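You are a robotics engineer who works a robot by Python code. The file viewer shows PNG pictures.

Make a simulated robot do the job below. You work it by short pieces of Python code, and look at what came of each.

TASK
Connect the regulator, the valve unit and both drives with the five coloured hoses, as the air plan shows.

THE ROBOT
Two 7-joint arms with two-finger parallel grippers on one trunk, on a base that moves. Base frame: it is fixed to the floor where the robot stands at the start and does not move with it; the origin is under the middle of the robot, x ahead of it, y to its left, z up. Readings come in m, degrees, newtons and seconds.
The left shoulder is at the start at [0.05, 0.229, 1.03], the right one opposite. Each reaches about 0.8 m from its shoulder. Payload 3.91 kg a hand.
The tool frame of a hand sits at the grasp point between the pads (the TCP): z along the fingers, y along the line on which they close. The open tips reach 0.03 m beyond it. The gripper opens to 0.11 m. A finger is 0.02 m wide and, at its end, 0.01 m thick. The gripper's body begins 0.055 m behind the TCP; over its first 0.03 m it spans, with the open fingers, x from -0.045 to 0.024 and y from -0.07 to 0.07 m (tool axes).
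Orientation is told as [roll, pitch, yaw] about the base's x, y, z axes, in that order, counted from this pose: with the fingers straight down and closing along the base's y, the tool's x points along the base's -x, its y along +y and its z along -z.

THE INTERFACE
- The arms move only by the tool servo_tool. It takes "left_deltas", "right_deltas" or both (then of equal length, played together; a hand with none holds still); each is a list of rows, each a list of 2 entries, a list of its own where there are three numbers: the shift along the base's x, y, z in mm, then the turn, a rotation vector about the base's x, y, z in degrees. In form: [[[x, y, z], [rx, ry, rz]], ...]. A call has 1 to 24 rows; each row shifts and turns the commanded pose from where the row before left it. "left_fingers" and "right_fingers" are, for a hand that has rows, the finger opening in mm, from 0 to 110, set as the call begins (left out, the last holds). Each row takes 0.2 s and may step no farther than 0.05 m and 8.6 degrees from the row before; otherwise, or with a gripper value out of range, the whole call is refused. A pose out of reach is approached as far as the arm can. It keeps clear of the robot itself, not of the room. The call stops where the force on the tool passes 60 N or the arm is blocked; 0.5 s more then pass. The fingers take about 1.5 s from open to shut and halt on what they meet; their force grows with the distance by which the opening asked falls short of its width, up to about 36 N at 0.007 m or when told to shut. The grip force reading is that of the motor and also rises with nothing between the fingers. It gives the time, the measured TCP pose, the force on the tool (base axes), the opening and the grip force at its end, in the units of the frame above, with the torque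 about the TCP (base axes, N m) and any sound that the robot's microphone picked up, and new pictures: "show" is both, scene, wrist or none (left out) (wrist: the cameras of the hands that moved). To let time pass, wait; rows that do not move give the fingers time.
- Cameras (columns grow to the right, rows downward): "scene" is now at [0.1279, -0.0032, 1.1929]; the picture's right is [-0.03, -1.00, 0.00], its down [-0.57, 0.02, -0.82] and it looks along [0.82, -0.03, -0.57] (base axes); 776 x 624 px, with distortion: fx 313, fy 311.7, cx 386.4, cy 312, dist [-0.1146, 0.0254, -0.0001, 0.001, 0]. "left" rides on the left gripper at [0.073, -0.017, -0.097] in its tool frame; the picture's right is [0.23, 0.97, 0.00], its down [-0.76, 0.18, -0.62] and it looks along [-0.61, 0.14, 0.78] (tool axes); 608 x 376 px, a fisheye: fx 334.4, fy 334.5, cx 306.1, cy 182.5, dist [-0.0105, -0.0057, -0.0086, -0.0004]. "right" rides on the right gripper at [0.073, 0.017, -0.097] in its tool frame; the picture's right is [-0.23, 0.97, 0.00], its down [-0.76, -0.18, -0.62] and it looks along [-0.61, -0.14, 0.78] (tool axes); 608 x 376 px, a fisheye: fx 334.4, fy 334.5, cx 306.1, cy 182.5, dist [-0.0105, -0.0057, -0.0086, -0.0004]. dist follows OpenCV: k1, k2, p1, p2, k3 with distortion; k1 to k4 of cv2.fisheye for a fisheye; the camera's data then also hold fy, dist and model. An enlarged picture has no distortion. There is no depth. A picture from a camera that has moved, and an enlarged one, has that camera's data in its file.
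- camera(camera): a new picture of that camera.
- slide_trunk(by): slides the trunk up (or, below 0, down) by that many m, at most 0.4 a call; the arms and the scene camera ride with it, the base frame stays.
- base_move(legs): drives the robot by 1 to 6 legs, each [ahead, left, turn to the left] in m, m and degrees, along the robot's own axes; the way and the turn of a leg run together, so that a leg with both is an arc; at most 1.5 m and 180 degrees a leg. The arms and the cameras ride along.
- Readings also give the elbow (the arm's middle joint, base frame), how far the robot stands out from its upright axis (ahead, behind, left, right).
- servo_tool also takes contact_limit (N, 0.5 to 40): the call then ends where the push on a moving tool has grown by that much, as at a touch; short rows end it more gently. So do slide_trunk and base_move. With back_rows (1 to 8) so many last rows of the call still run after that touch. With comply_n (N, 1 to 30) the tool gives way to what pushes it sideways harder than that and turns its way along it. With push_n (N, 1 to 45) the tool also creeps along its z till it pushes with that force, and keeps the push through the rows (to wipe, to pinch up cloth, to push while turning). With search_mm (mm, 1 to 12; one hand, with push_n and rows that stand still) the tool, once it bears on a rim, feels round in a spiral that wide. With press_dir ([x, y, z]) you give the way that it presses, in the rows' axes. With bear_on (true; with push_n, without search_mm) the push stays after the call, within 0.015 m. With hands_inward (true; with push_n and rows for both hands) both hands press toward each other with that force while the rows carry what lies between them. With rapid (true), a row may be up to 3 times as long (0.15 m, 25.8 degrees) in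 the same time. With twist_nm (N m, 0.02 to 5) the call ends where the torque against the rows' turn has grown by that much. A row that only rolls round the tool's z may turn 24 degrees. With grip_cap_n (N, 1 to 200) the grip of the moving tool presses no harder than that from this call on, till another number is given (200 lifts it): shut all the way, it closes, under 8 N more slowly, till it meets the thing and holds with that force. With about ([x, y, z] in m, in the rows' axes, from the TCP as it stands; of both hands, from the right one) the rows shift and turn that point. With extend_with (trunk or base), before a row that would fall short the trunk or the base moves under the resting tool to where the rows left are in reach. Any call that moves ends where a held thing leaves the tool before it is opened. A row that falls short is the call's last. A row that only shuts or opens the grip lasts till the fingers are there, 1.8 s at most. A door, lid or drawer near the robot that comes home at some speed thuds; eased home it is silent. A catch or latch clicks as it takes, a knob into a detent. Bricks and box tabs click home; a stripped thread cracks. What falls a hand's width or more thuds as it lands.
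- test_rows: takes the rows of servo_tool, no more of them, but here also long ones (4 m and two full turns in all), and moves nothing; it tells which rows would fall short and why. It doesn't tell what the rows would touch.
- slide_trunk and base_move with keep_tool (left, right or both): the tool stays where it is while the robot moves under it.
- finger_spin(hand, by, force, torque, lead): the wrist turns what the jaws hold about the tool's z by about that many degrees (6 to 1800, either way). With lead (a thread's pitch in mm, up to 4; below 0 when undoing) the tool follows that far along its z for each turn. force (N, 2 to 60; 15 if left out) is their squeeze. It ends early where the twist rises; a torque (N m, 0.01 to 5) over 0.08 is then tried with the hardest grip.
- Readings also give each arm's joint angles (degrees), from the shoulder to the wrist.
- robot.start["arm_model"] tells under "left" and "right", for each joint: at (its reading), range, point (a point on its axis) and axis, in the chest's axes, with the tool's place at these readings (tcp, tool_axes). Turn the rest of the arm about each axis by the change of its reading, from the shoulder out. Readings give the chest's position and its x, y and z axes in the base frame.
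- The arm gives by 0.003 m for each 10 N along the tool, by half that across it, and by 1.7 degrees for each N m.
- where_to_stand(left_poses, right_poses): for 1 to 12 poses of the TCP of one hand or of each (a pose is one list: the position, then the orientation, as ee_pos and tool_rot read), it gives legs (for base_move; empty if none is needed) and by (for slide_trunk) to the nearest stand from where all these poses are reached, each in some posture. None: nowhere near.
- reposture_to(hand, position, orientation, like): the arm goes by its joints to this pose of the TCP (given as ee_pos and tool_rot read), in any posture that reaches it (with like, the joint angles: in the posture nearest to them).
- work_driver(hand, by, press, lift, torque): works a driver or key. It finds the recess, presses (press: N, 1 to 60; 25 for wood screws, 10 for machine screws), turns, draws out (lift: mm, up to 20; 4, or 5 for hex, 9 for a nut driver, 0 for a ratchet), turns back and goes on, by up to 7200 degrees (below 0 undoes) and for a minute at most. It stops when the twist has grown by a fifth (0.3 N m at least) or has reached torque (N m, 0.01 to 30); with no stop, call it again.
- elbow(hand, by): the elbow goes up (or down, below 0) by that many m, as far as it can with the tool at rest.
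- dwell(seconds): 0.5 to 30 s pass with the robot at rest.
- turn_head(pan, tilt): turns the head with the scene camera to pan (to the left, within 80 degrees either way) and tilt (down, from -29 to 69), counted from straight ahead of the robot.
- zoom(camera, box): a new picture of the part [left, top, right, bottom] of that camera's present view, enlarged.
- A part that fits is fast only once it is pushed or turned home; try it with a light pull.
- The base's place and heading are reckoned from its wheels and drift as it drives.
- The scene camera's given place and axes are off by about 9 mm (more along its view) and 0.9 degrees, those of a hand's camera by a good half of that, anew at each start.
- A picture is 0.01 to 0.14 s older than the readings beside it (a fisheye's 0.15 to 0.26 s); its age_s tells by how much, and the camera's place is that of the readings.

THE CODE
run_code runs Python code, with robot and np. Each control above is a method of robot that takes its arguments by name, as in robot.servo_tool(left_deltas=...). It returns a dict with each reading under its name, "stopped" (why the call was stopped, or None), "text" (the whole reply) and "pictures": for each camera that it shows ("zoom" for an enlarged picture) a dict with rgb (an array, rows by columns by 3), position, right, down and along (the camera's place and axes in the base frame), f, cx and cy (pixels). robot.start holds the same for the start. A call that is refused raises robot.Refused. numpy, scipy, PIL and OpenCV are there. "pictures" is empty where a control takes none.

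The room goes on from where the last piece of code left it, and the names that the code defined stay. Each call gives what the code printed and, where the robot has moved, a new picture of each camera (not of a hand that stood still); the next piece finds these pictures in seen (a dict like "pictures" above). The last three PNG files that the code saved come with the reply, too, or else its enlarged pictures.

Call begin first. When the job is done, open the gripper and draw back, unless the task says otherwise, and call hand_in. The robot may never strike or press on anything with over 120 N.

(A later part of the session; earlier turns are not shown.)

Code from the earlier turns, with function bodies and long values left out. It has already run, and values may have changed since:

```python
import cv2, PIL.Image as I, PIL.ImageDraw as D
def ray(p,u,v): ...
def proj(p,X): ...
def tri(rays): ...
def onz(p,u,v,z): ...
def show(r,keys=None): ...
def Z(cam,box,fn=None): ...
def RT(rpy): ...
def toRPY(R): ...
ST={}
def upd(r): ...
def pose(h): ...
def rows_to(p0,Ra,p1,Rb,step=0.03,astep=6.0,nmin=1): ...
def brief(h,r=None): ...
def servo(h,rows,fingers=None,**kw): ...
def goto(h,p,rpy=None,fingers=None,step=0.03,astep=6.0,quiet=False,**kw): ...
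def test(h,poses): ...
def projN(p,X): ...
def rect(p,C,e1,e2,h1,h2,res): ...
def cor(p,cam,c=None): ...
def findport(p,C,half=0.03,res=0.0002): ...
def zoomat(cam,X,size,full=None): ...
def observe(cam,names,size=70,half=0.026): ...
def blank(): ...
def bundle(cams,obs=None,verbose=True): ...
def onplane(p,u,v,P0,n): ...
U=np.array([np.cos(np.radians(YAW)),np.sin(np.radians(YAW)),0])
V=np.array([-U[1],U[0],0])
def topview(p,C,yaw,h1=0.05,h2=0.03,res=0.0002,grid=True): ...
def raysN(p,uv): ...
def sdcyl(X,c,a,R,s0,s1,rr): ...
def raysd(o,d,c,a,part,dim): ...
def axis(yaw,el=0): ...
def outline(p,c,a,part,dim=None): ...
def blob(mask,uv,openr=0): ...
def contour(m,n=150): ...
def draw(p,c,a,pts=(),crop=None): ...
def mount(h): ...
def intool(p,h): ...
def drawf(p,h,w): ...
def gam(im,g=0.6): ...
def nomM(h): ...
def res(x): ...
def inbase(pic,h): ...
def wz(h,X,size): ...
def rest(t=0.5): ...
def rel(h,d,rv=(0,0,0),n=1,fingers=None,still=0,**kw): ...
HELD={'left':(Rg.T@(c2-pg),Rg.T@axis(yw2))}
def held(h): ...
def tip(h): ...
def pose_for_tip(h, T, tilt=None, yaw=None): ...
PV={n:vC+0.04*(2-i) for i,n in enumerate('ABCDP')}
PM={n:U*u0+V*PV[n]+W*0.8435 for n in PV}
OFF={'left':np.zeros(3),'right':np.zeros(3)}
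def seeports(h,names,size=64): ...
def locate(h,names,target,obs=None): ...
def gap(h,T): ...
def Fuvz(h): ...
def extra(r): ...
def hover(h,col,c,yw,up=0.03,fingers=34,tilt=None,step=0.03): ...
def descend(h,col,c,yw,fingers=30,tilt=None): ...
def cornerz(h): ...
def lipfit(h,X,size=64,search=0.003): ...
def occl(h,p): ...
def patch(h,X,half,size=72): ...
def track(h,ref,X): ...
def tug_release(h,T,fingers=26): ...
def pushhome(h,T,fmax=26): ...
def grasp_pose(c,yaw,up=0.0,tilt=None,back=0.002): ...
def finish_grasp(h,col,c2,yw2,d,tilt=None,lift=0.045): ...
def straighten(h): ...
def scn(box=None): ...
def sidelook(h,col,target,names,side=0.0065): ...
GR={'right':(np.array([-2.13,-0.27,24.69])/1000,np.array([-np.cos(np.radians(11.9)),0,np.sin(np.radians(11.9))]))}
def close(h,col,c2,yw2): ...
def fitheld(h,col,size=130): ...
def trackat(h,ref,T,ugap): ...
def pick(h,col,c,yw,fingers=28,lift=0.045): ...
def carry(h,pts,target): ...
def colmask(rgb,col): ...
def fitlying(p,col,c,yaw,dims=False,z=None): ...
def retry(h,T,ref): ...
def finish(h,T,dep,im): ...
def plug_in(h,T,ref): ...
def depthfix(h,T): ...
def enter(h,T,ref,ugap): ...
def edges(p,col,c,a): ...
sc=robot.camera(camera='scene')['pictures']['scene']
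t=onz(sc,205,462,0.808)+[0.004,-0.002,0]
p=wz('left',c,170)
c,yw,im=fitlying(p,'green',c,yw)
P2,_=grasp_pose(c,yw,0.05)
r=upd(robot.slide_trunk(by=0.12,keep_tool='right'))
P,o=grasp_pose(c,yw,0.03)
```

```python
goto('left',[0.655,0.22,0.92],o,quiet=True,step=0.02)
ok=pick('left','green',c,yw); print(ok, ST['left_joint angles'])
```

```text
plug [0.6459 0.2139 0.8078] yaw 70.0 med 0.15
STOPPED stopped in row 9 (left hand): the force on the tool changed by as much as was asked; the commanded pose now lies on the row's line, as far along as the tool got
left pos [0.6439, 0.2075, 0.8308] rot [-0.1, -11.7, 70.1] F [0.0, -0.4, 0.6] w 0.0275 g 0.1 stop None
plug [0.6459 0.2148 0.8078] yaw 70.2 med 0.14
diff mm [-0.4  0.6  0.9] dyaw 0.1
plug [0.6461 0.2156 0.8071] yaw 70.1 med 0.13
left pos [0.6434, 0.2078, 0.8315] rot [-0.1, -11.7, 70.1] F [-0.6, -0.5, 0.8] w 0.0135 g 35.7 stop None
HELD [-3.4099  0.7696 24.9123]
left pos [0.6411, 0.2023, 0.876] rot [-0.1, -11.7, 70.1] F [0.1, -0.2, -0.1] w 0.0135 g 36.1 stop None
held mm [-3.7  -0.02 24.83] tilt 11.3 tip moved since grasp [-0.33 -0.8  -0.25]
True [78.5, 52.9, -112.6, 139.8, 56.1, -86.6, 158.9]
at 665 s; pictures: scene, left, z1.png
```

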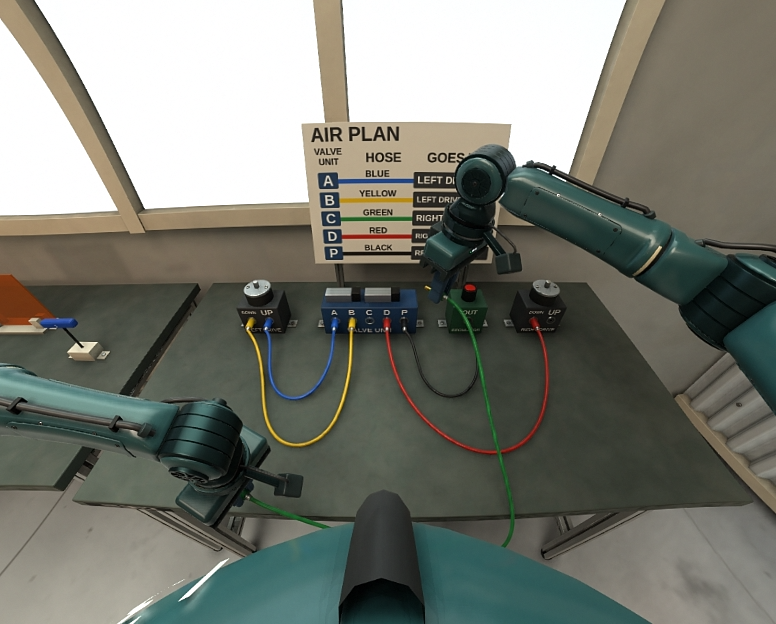

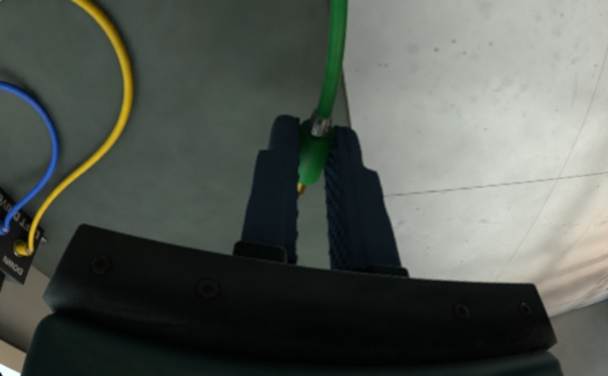

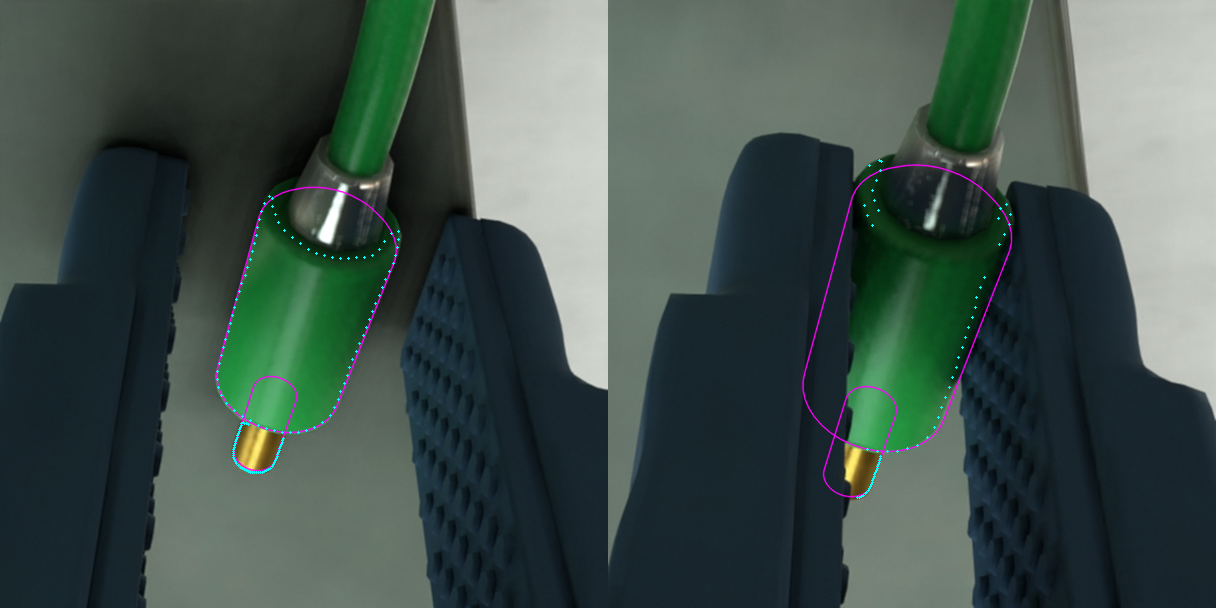

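```python
ims=[]
goto('left',[0.70,0.21,0.99],[0,-12,55],step=0.012,astep=3,quiet=True); brief('left')
goto('left',[0.82,0.17,1.02],[0,-12,25],step=0.012,astep=3,quiet=True); ims.append(scn([180,200,700,580])); brief('left')
r=upd(robot.slide_trunk(by=-0.12,keep_tool='both')); rest()
goto('right',[0.94,-0.24,1.04],[0,-12,22],step=0.012,astep=3,quiet=True)
goto('right',[0.95,-0.385,1.0],[0,-12,4],step=0.012,astep=3,quiet=True); ims.append(scn([180,200,700,580])); brief('right')
goto('left',[0.90,0.08,1.0],[0,-12,4],step=0.012,astep=3,quiet=True); rest(); brief('left')
I.fromarray(np.hstack(ims)).save('z1.png')
```

```text
left pos [0.7015, 0.21, 0.9912] rot [0.3, -12.1, 55.0] F [0.3, 0.5, -1.0] w 0.0135 g 35.8 stop None
left pos [0.8207, 0.1677, 1.0188] rot [-0.2, -12.0, 24.9] F [-0.5, -0.4, 0.7] w 0.0135 g 36.0 stop None
right pos [0.9504, -0.3847, 0.9993] rot [0.2, -11.8, 3.6] F [-0.4, -0.9, -0.9] w 0.0136 g 36.1 stop None
left pos [0.8999, 0.0803, 0.9989] rot [0.4, -12.2, 4.0] F [0.4, 0.0, -0.8] w 0.0135 g 35.5 stop None
at 682 s; pictures: scene, right, left, z1.png
```

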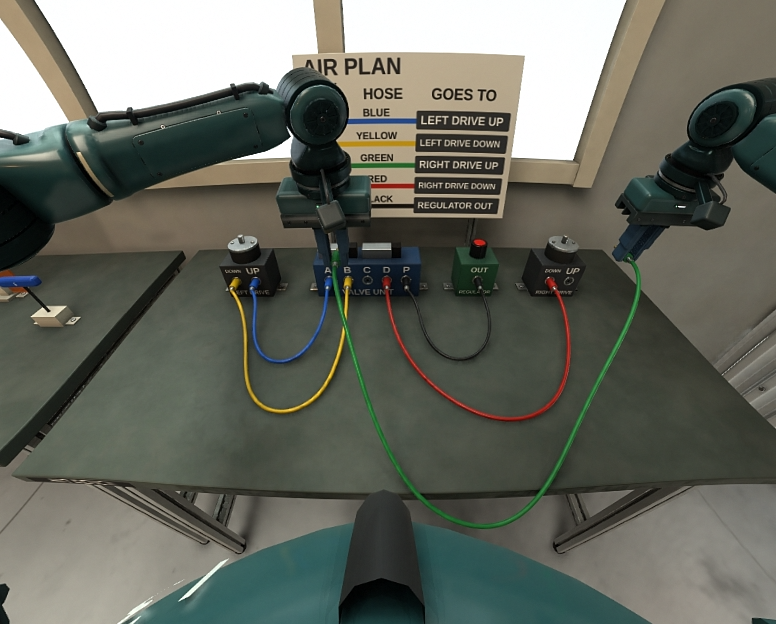

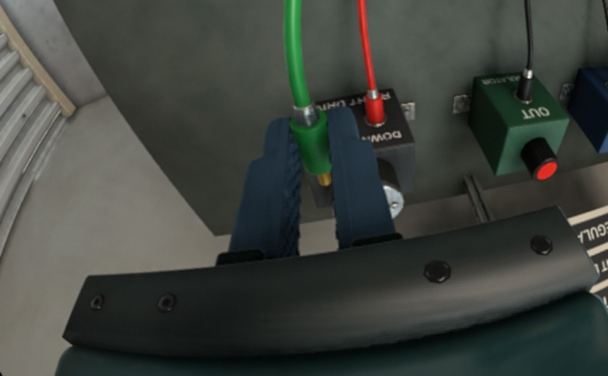

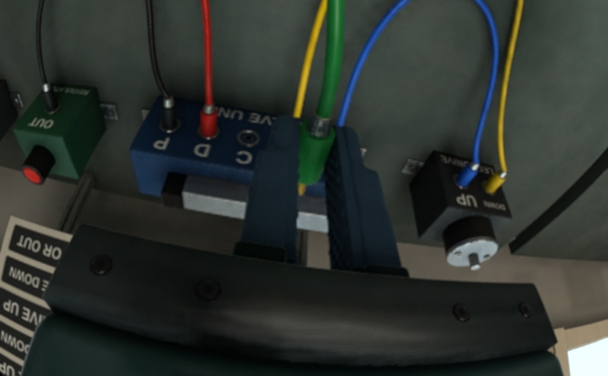

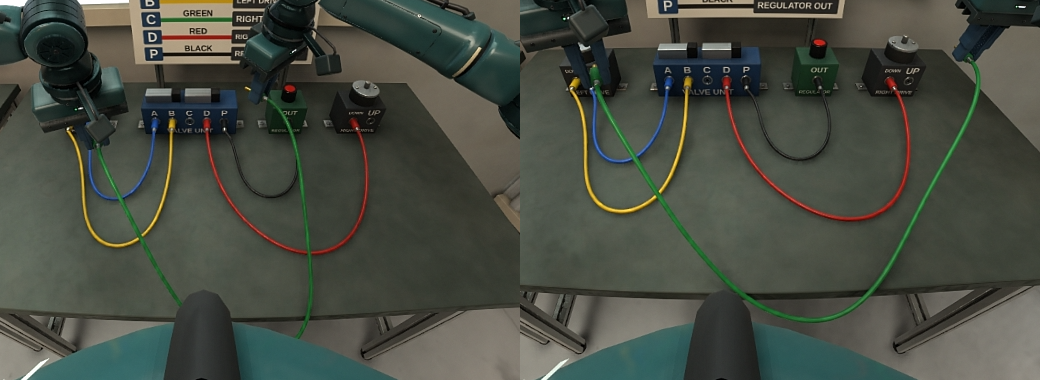

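```python
goto('left',[0.955,0.05,0.98],[0,-12,4],step=0.012,quiet=True)
OFF['right']=np.array([-0.001,0.0015,0.001])
carry('right',[([0.985,-0.385,0.93],3.4)],'RU')
T,REF,imh=sidelook('right','green','RU',['RU'],side=0.005)
T=depthfix('right',T); REF=patch('right',T,0.013)
I.fromarray(np.hstack([imh,cv2.resize(gam(REF[2],0.7),(608,608))])).save('z2.png')
print(robot.test_rows(right_deltas=[[list(map(float,U*15)),[0,0,0]]]*3)['text'],ST['right_joint angles'])
```

```text
held mm [-1.53 -0.12 24.58] tilt 12.0 tip moved since grasp [-0.08  0.71  0.  ]
ports {'RU': (np.float64(0.0), np.float64(3.78))} off [-0.6  3.   1.3] rot [0. 0. 0.]
tip->hole u,v,z mm [16.45 -4.92  1.5 ]
lip [3.79  3.791 3.791] shift u,z 1.62 -1.19
every row is in reach [77.0, 48.4, -71.0, 65.6, 74.9, -83.5, 16.0]
at 689 s; pictures: scene, right, left, z2.png
```

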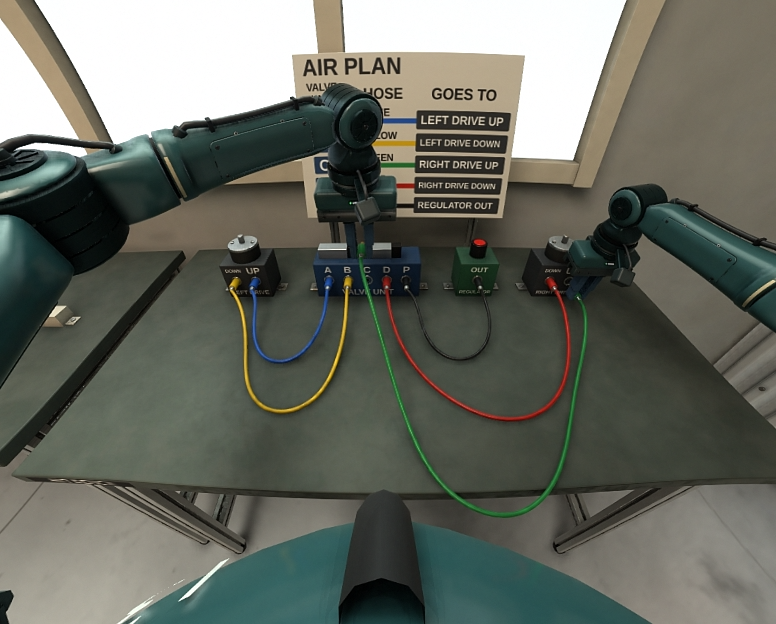

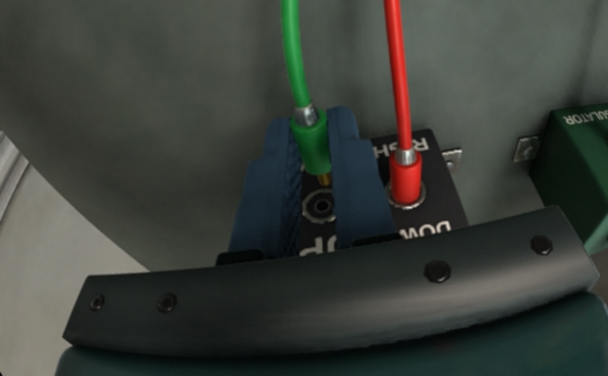

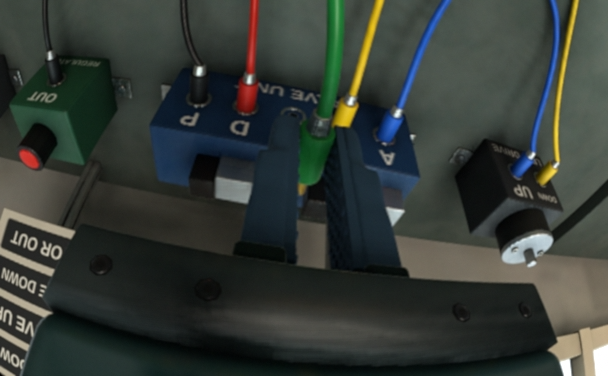

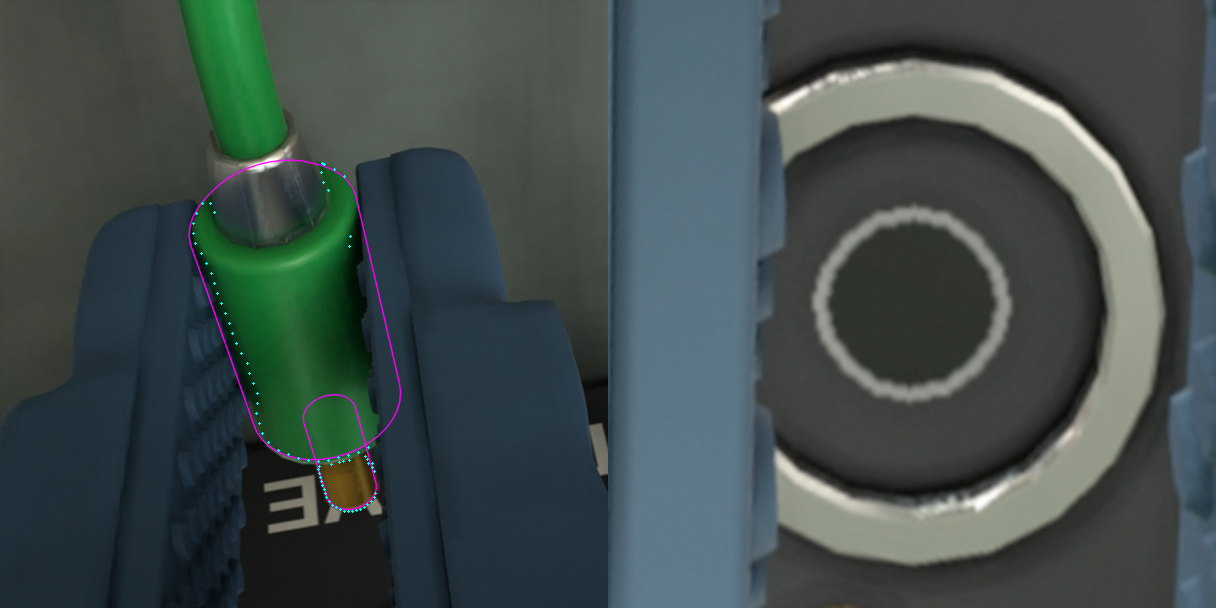

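```python
T,done=plug_in('right',T,REF); print(done)
```

```text
track score 1.00 shift v,z mm -0.0 -0.0
tip->hole u,v,z mm [18.07 -5.14  0.31]
track score 0.94 shift v,z mm -0.3 0.7
tip->hole u,v,z mm [ 8.   -0.1  -0.25]
track score 0.94 shift v,z mm -0.2 -0.6
tip->hole u,v,z mm [ 4.    0.56 -0.35]
tip->hole u,v,z mm [-7.66  0.46 -0.81]
F [-3.4 -0.8 -2. ]
depth 7.7
0 depth 7.4 [-7.1 -0.7 -0.6] []
1 depth 7.8 [-8.3 -0.4 -0.7] []
2 depth 8.6 [-10.7   0.3  -0.3] []
3 depth 8.4 [-13.2   1.1  -0.2] []
4 depth 11.4 [-11.4   0.3  -0.4] []
5 depth 12.3 [-11.2  -0.3  -0.4] ['heard: snap']
6 depth 13.1 [-12.3  -0.4  -0.3] []
7 depth 13.1 [-14.5   0.5   0. ] []
8 depth 13.2 [-17.5   0.8   0.2] []
snap True
pull depth 13.2 [-0.3 -2.1 -0.6] []
pull depth 13.2 [ 2.2 -2.5 -0.4] []
pull depth 13.4 [ 4.9 -2.9 -0.9] []
right pos [1.0332, -0.3795, 0.9132] rot [0.3, -11.8, 3.1] F [1.2, 0.3, 0.0] w 0.0256 g 0.1 stop None
True
at 712 s; pictures: scene, right, z1.png
```

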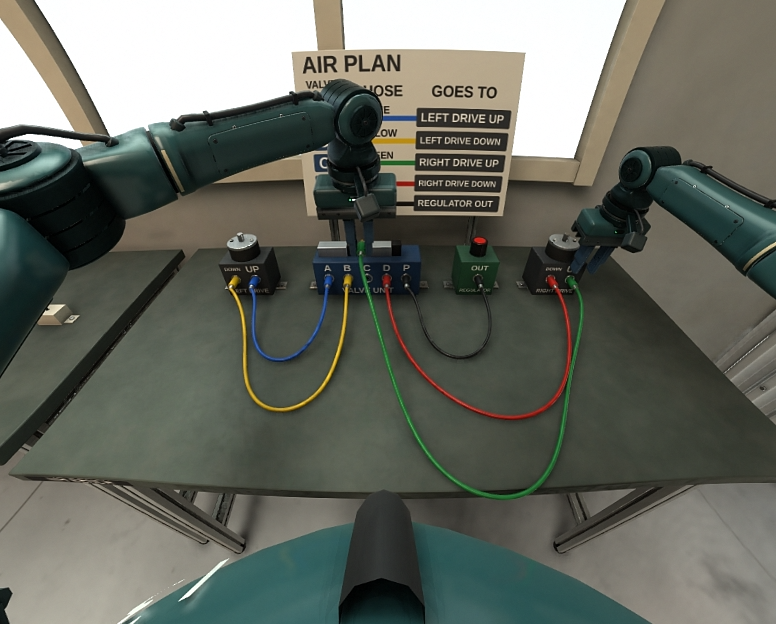

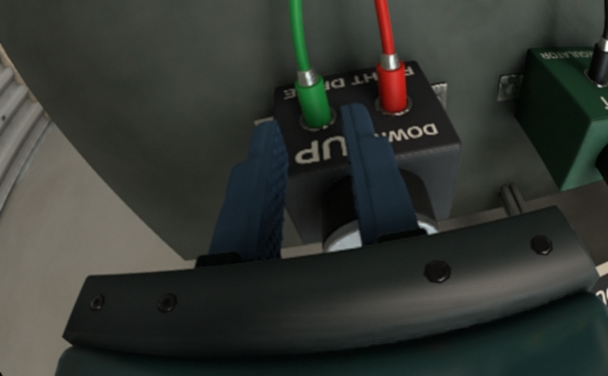

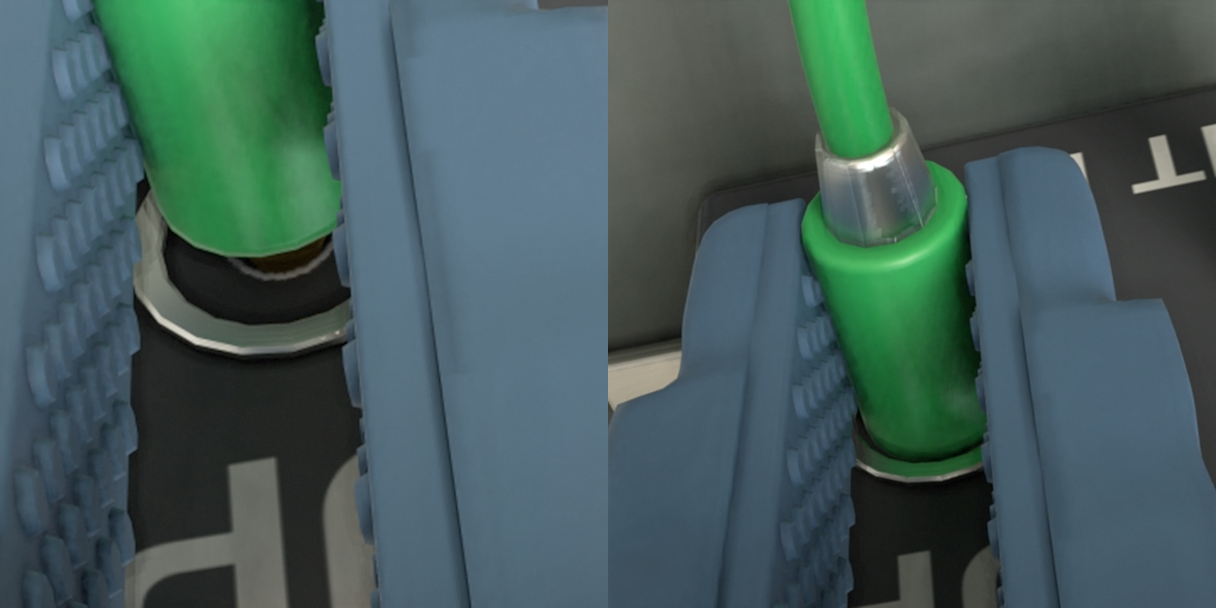

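```python
goto('right',[0.98,-0.36,1.0],[0,-15,10],fingers=80,quiet=True)
goto('right',[0.955,-0.13,1.0],[0,-35,85],quiet=True); rest()
c,a=held('left'); z=wz('right',c,80)
im=draw(z,c,a); I.fromarray(np.hstack([gam(im,0.7),gam(z['rgb'],0.7)])).save('z1.png'); brief('left')
```

```text
right pos [0.9787, -0.357, 1.0004] rot [-0.4, -14.9, 10.2] F [0.7, -0.1, -0.5] w 0.0805 g 0.1 stop None
   err mm 3.3 deg 0.4 q [89.7, 53.1, -68.3, 77.0, 80.2, -96.5, 15.6] elbow [0.6709, -0.4755, 1.0807]
left pos [0.9555, 0.0498, 0.981] rot [-0.2, -12.0, 4.2] F [-0.1, 0.6, -0.6] w 0.0135 g 36.1 stop None
at 717 s; pictures: scene, right, z1.png
```

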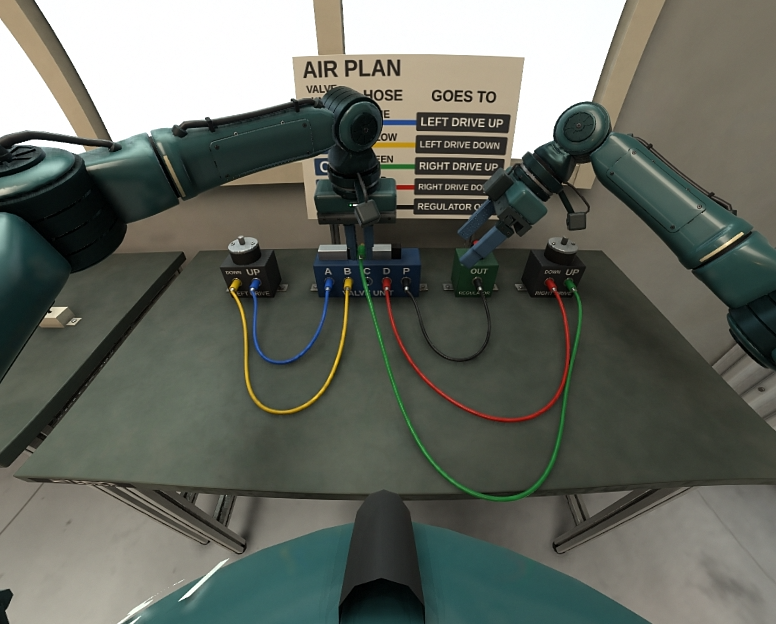

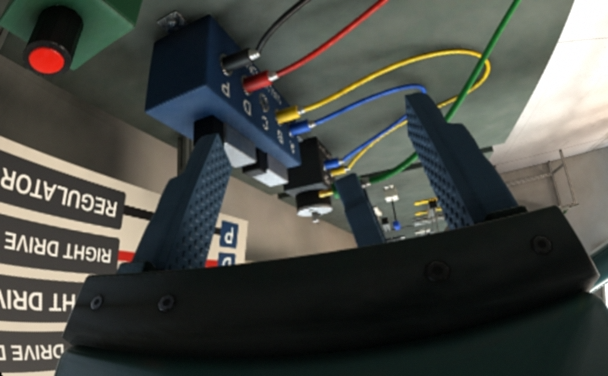

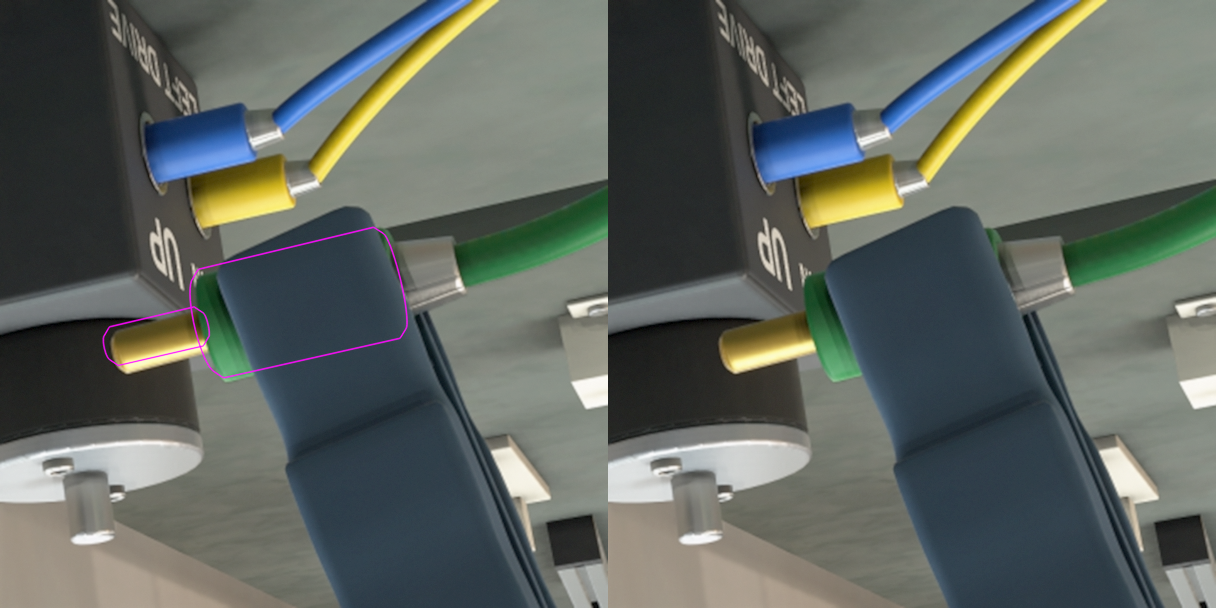

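```python
t=np.radians(9.6); GR['left']=(np.array([-0.0033,0,0.0247]),np.array([-np.cos(t),0,np.sin(t)])); HELD['left']=GR['left']
goto('right',[0.88,-0.33,1.02],[0,-15,10],quiet=True); rest()
HELD['left'],im=fitheld('left','green')
OFF['left']=np.array([-0.0005,0.002,0.0015])
P,o=pose_for_tip('left',PM['C']+OFF['left']-U*0.035-V*0.003); goto('left',P+[0,0,0.04],o,step=0.012,quiet=True); goto('left',P,o,step=0.006,contact_limit=5); rest()
T,REF,imh=sidelook('left','green','C',['C'],side=0.0065)
T=depthfix('left',T); REF=patch('left',T,0.013)
I.fromarray(np.hstack([imh,cv2.resize(gam(REF[2],0.7),(608,608))])).save('z2.png')
print(robot.test_rows(left_deltas=[[list(map(float,U*15)),[0,0,0]]]*3)['text'],ST['left_joint angles'])
```

```text
held mm [-2.96 -0.08 24.81] tilt 9.5 tip moved since grasp [ 0.33 -0.08  0.08]
left pos [0.9663, 0.0466, 0.8712] rot [-0.1, -9.3, 3.5] F [0.0, -0.2, 0.0] w 0.0135 g 36.0 stop None
   err mm 2.5 deg 0.3 q [92.7, 10.0, -97.6, 64.0, 87.9, -79.0, 54.2] elbow [0.7272, 0.2613, 1.0849]
held mm [-3.14 -0.36 24.77] tilt 9.7 tip moved since grasp [ 0.17 -0.36  0.1 ]
target not seen []
no port seen
Traceback (most recent call last):
  File "code93", line 7, in <module>
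    T,REF,imh=sidelook('left','green','C',['C'],side=0.0065)
              ~~~~~~~~^^^^^^^^^^^^^^^^^^^^^^^^^^^^^^^^^^^^^^
  File "code47", line 10, in sidelook
    T=locate(h,names,target,obs); g=gap(h,T)
                                    ~~~^^^^^
  File "code25", line 55, in gap
    d=T-tip(h); g=np.array([d@U,d@V,d[2]]); print('tip->hole u,v,z mm',(g*1000).round(2)); return g
      ~^~~~~~~
TypeError: unsupported operand type(s) for -: 'NoneType' and 'float'
at 727 s; pictures: scene, right, left, 1165_zoom.png, 1168_zoom.png, 1169_zoom.png
```

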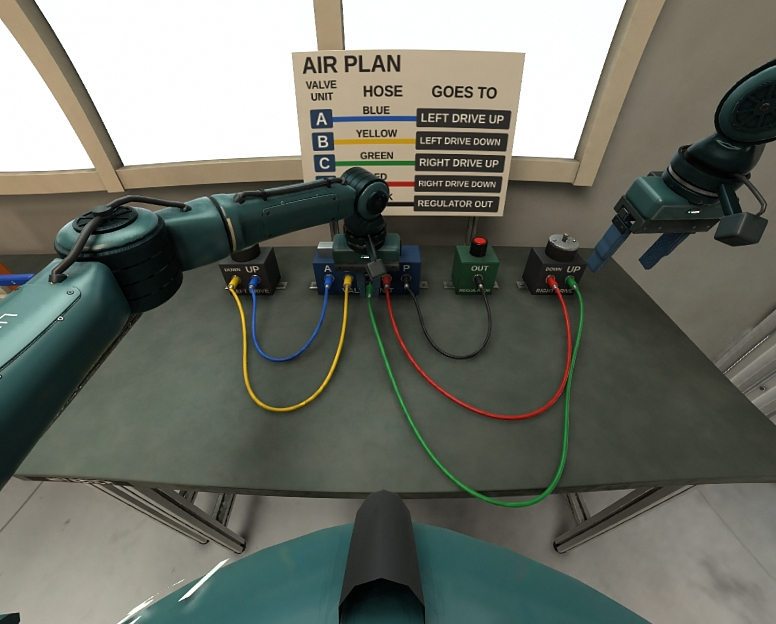

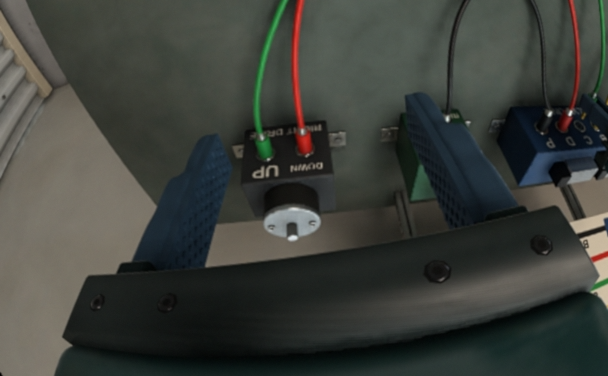

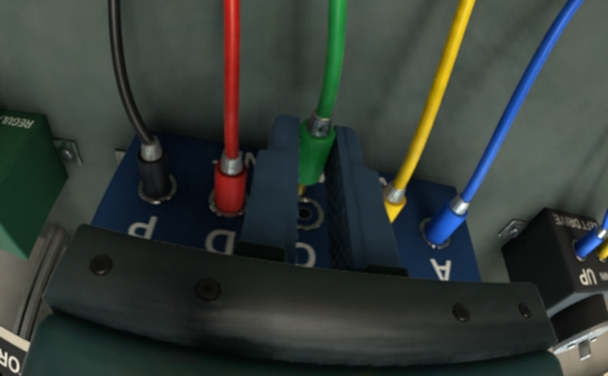

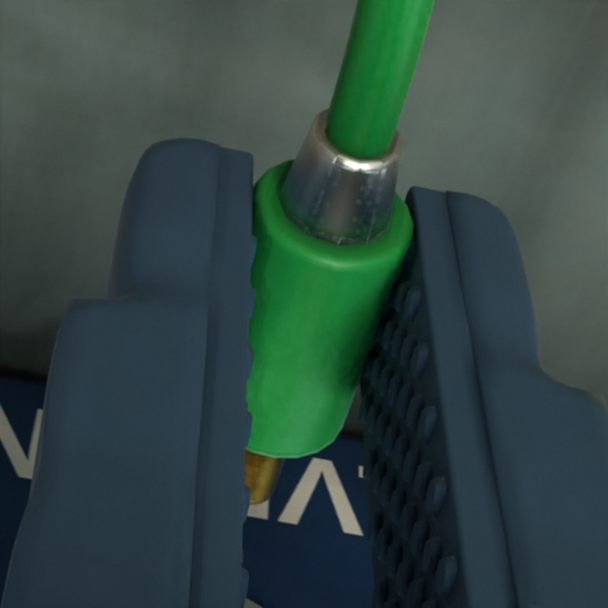

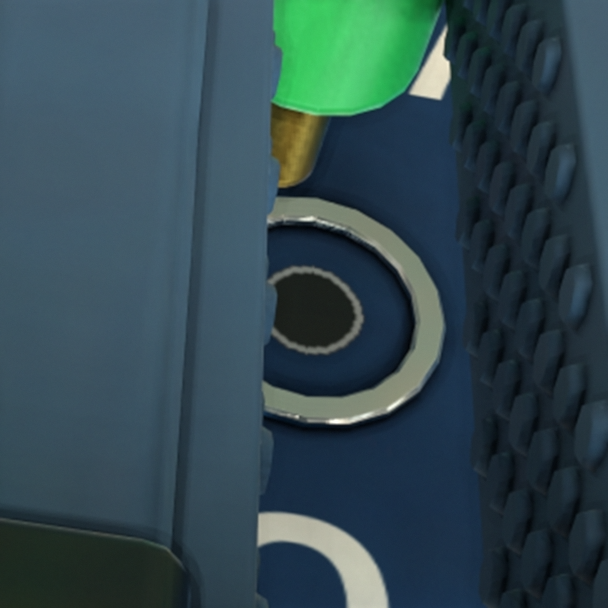

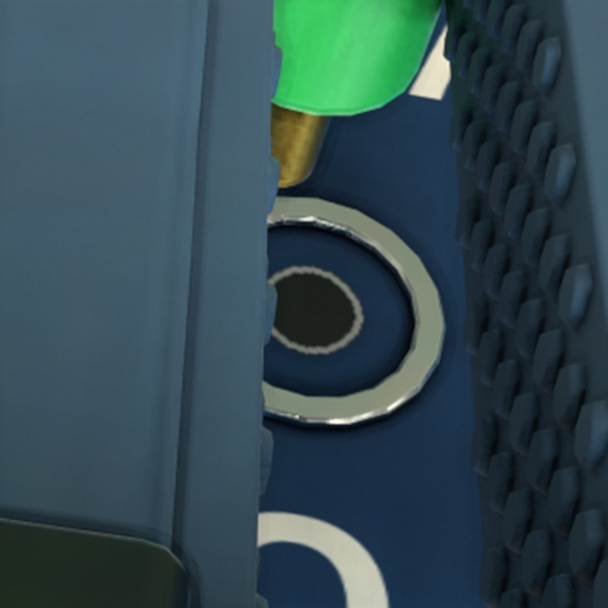

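```python
rel('left',-V*0.0022,still=2,contact_limit=4); rest()
T=locate('left',['C'],'C')
if T is not None:
    T=depthfix('left',T); REF=patch('left',T,0.013); g=gap('left',T)
    txt=robot.test_rows(left_deltas=[[list(map(float,U*15)),[0,0,0]]]*3)['text']; print(txt,ST['left_joint angles'])
    if 'every row' in txt:
        ZB=0.0003
        T,done=plug_in('left',T,REF); print(done)
```

```text
ports {'C': (np.float64(0.0), np.float64(3.86))} off [-0.4  2.8  1.9] rot [0. 0. 0.]
lip [3.868 3.868 3.868] shift u,z -1.19 0.89
tip->hole u,v,z mm [15.49  9.2   1.4 ]
every row is in reach [91.6, 6.1, -97.1, 55.8, 87.7, -78.7, 49.9]
track score 1.00 shift v,z mm -0.0 -0.0
tip->hole u,v,z mm [15.49  9.2   1.4 ]
track score 0.95 shift v,z mm -0.2 1.3
tip->hole u,v,z mm [ 8.   -0.59 -0.36]
track score 0.94 shift v,z mm 0.7 -1.0
tip->hole u,v,z mm [ 4.    0.07 -0.3 ]
tip->hole u,v,z mm [-8.13  0.85  0.66]
F [-4.1  0.3 -3.8]
depth 8.1
0 depth 9.6 [-3.7  0.7 -2.5] []
1 depth 10.1 [-4.9  0.3 -2.1] []
2 depth 9.7 [-7.5  0.6 -2.1] []
3 depth 11.5 [-9.6  1.5 -0.4] []
4 depth 12.6 [-12.    2.2  -0.1] []
5 depth 12.1 [-14.5   1.6  -0.2] []
6 depth 13.6 [-11.1   0.8  -0.7] []
7 depth 16.5 [-10.7   0.   -0.7] ['heard: snap']
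8 depth 16.0 [-12.8   0.4   0.2] []
9 depth 16.0 [-16.6   1.1   0.4] []
snap True
pull depth 15.9 [-0.3 -2.1 -0.3] []
pull depth 16.0 [ 2.2 -1.9 -0.4] []
pull depth 16.0 [ 5.  -2.3 -0.9] []
left pos [1.0057, 0.0531, 0.9142] rot [0.4, -9.7, 3.3] F [-0.7, 0.2, 0.2] w 0.0262 g 0.1 stop None
True
at 751 s; pictures: scene, left, z1.png
```

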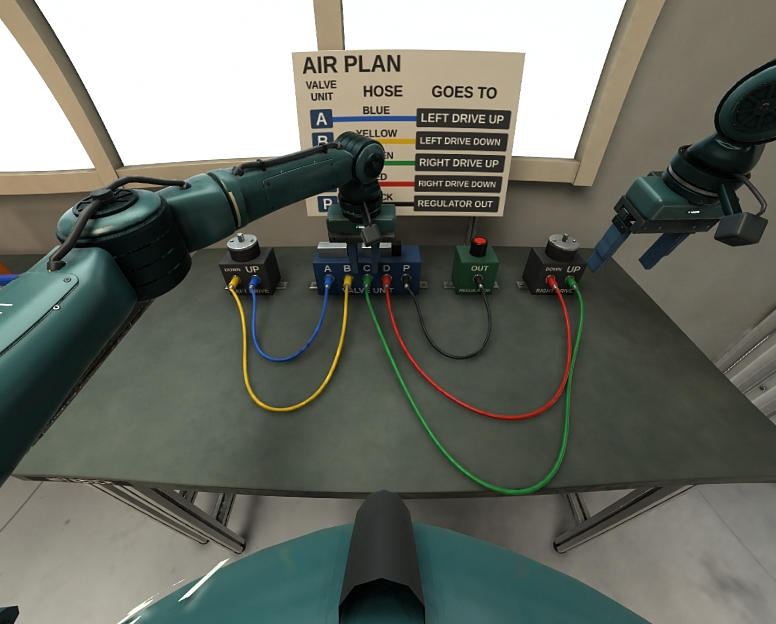

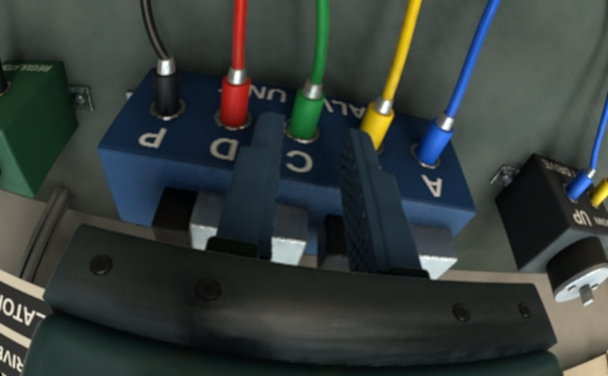

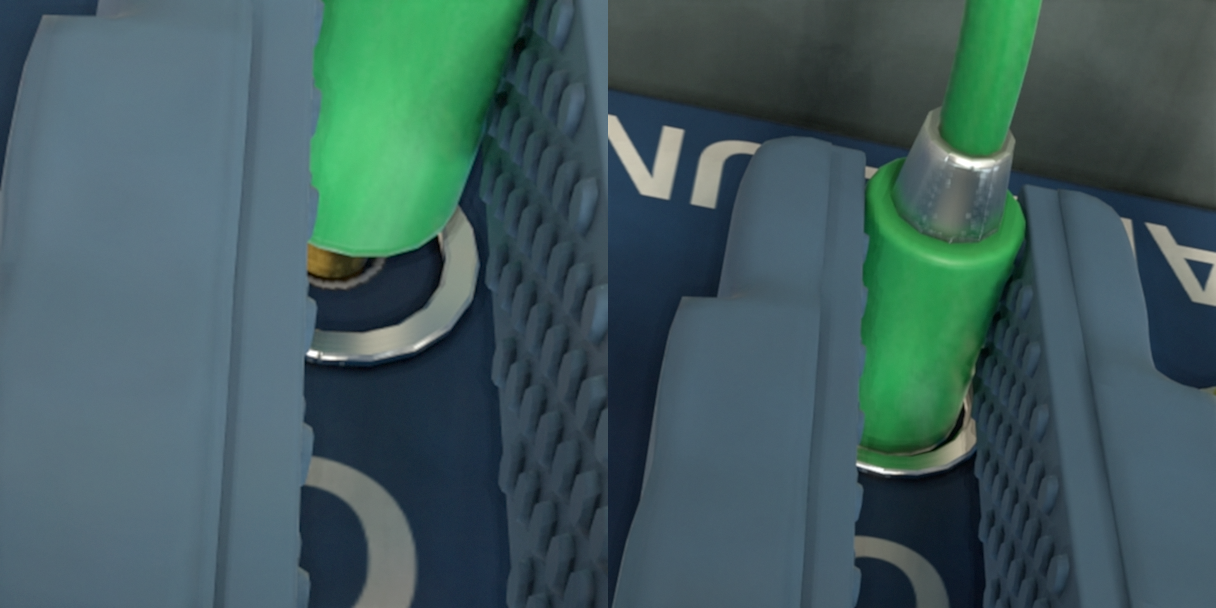

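```python
def topcheck(h,names,cen,half):
    z=wz(h,PM[cen]-U*0.012 if isinstance(cen,str) else cen,half)
    X=np.mean([PM[n] for n in names],0)+np.array([0,0.002,0.0015])
    w=(np.ptp([PV[n] for n in names])/2+0.022)
    im,_=rect(z,X-U*0.015,-V,-U,w,0.035,0.0002); return gam(im,0.75)
goto('left',[0.99,0.05,1.02],[0,0,3.4],fingers=110,quiet=True); rest()
a1=topcheck('left',list('ABCDP'),'C',270)
goto('left',[0.98,0.31,1.02],[0,0,3.4],quiet=True); rest()
a2=topcheck('left',['LU','LD'],(PM['LU']+PM['LD'])/2-U*0.012,130)
goto('left',[0.84,0.36,1.05],[0,-10,3.4],quiet=True)
goto('right',[1.0,-0.18,1.02],[0,0,3.4],fingers=110,quiet=True); rest()
a3=topcheck('right',['R'],'R',100)
goto('right',[1.0,-0.36,1.02],[0,-3,3.4],quiet=True); rest()
a4=topcheck('right',['RD','RU'],(PM['RD']+PM['RU'])/2-U*0.012,130)
goto('right',[0.86,-0.38,1.05],[0,-10,3.4],quiet=True); rest(3)
I.fromarray(a1).save('z0.png'); I.fromarray(np.hstack([a2,a3,a4])).save('z1.png')
zs=Z('scene',[210,150,610,510],'z2.png')
```

```text
at 766 s; pictures: scene, right, left, z0.png, z1.png, z2.png
```

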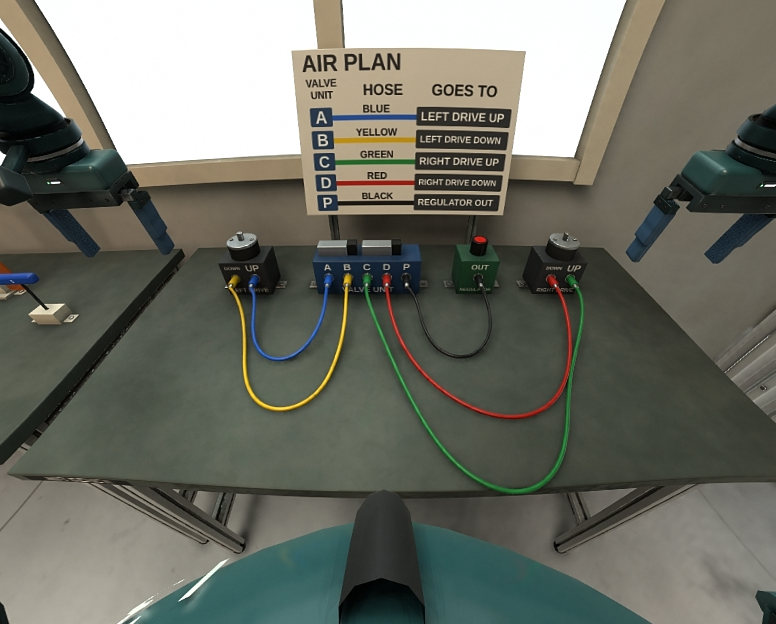

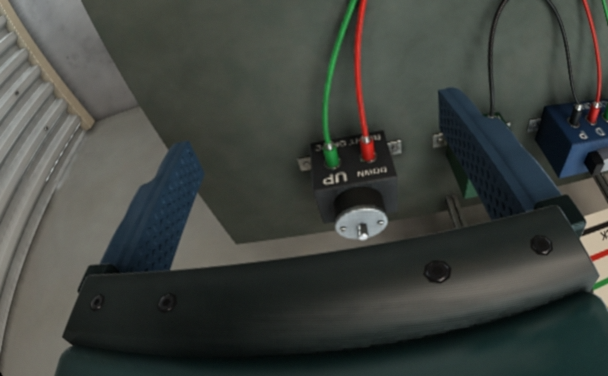

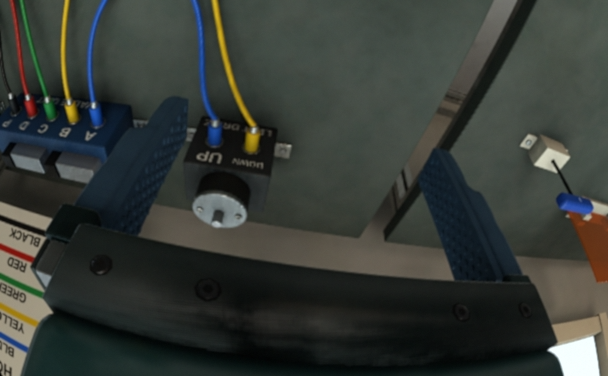

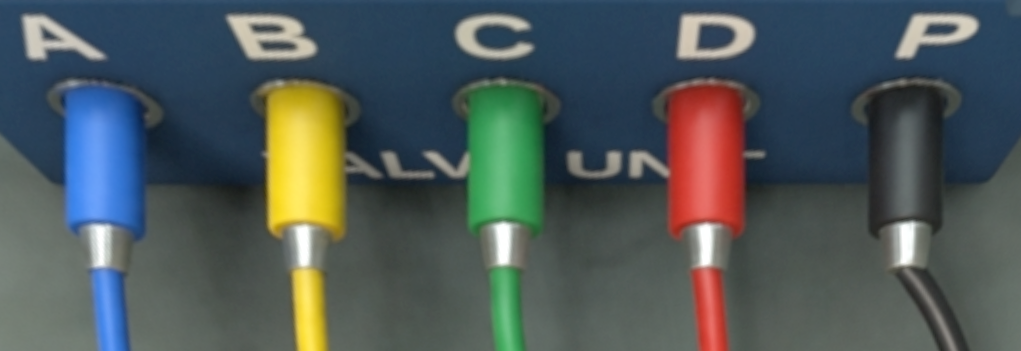

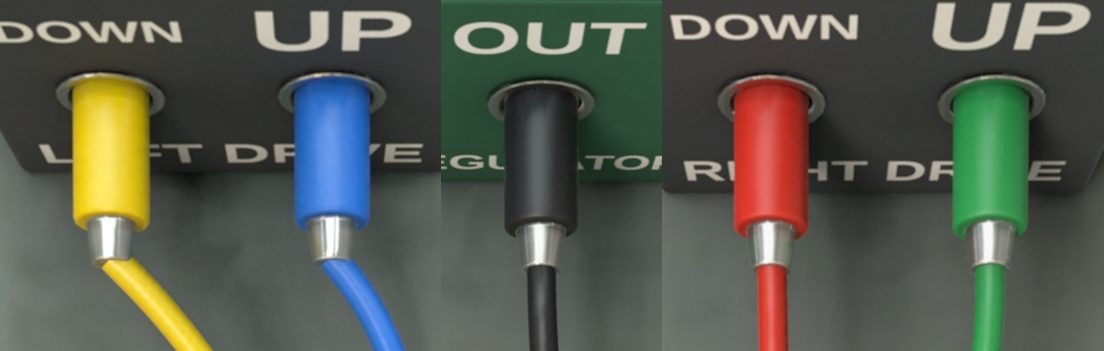

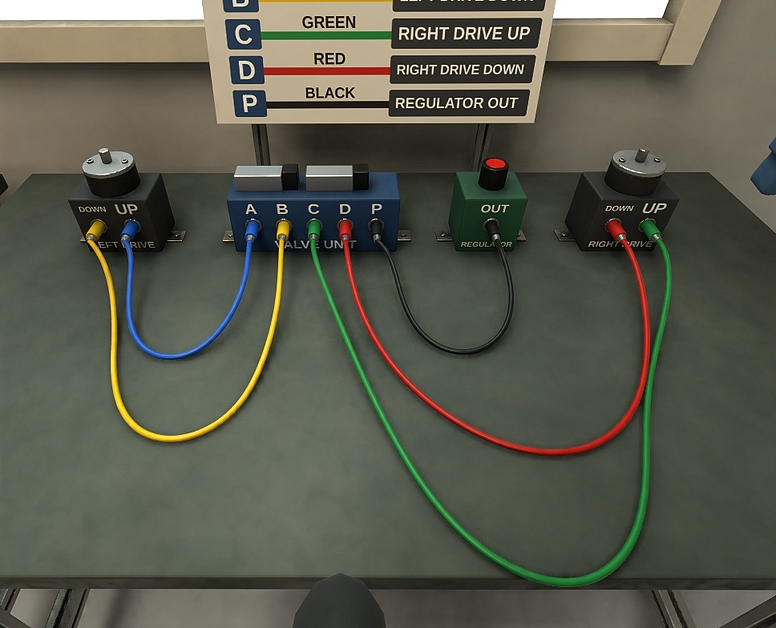

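Request:
hand_in()

```text
Handed in.
```

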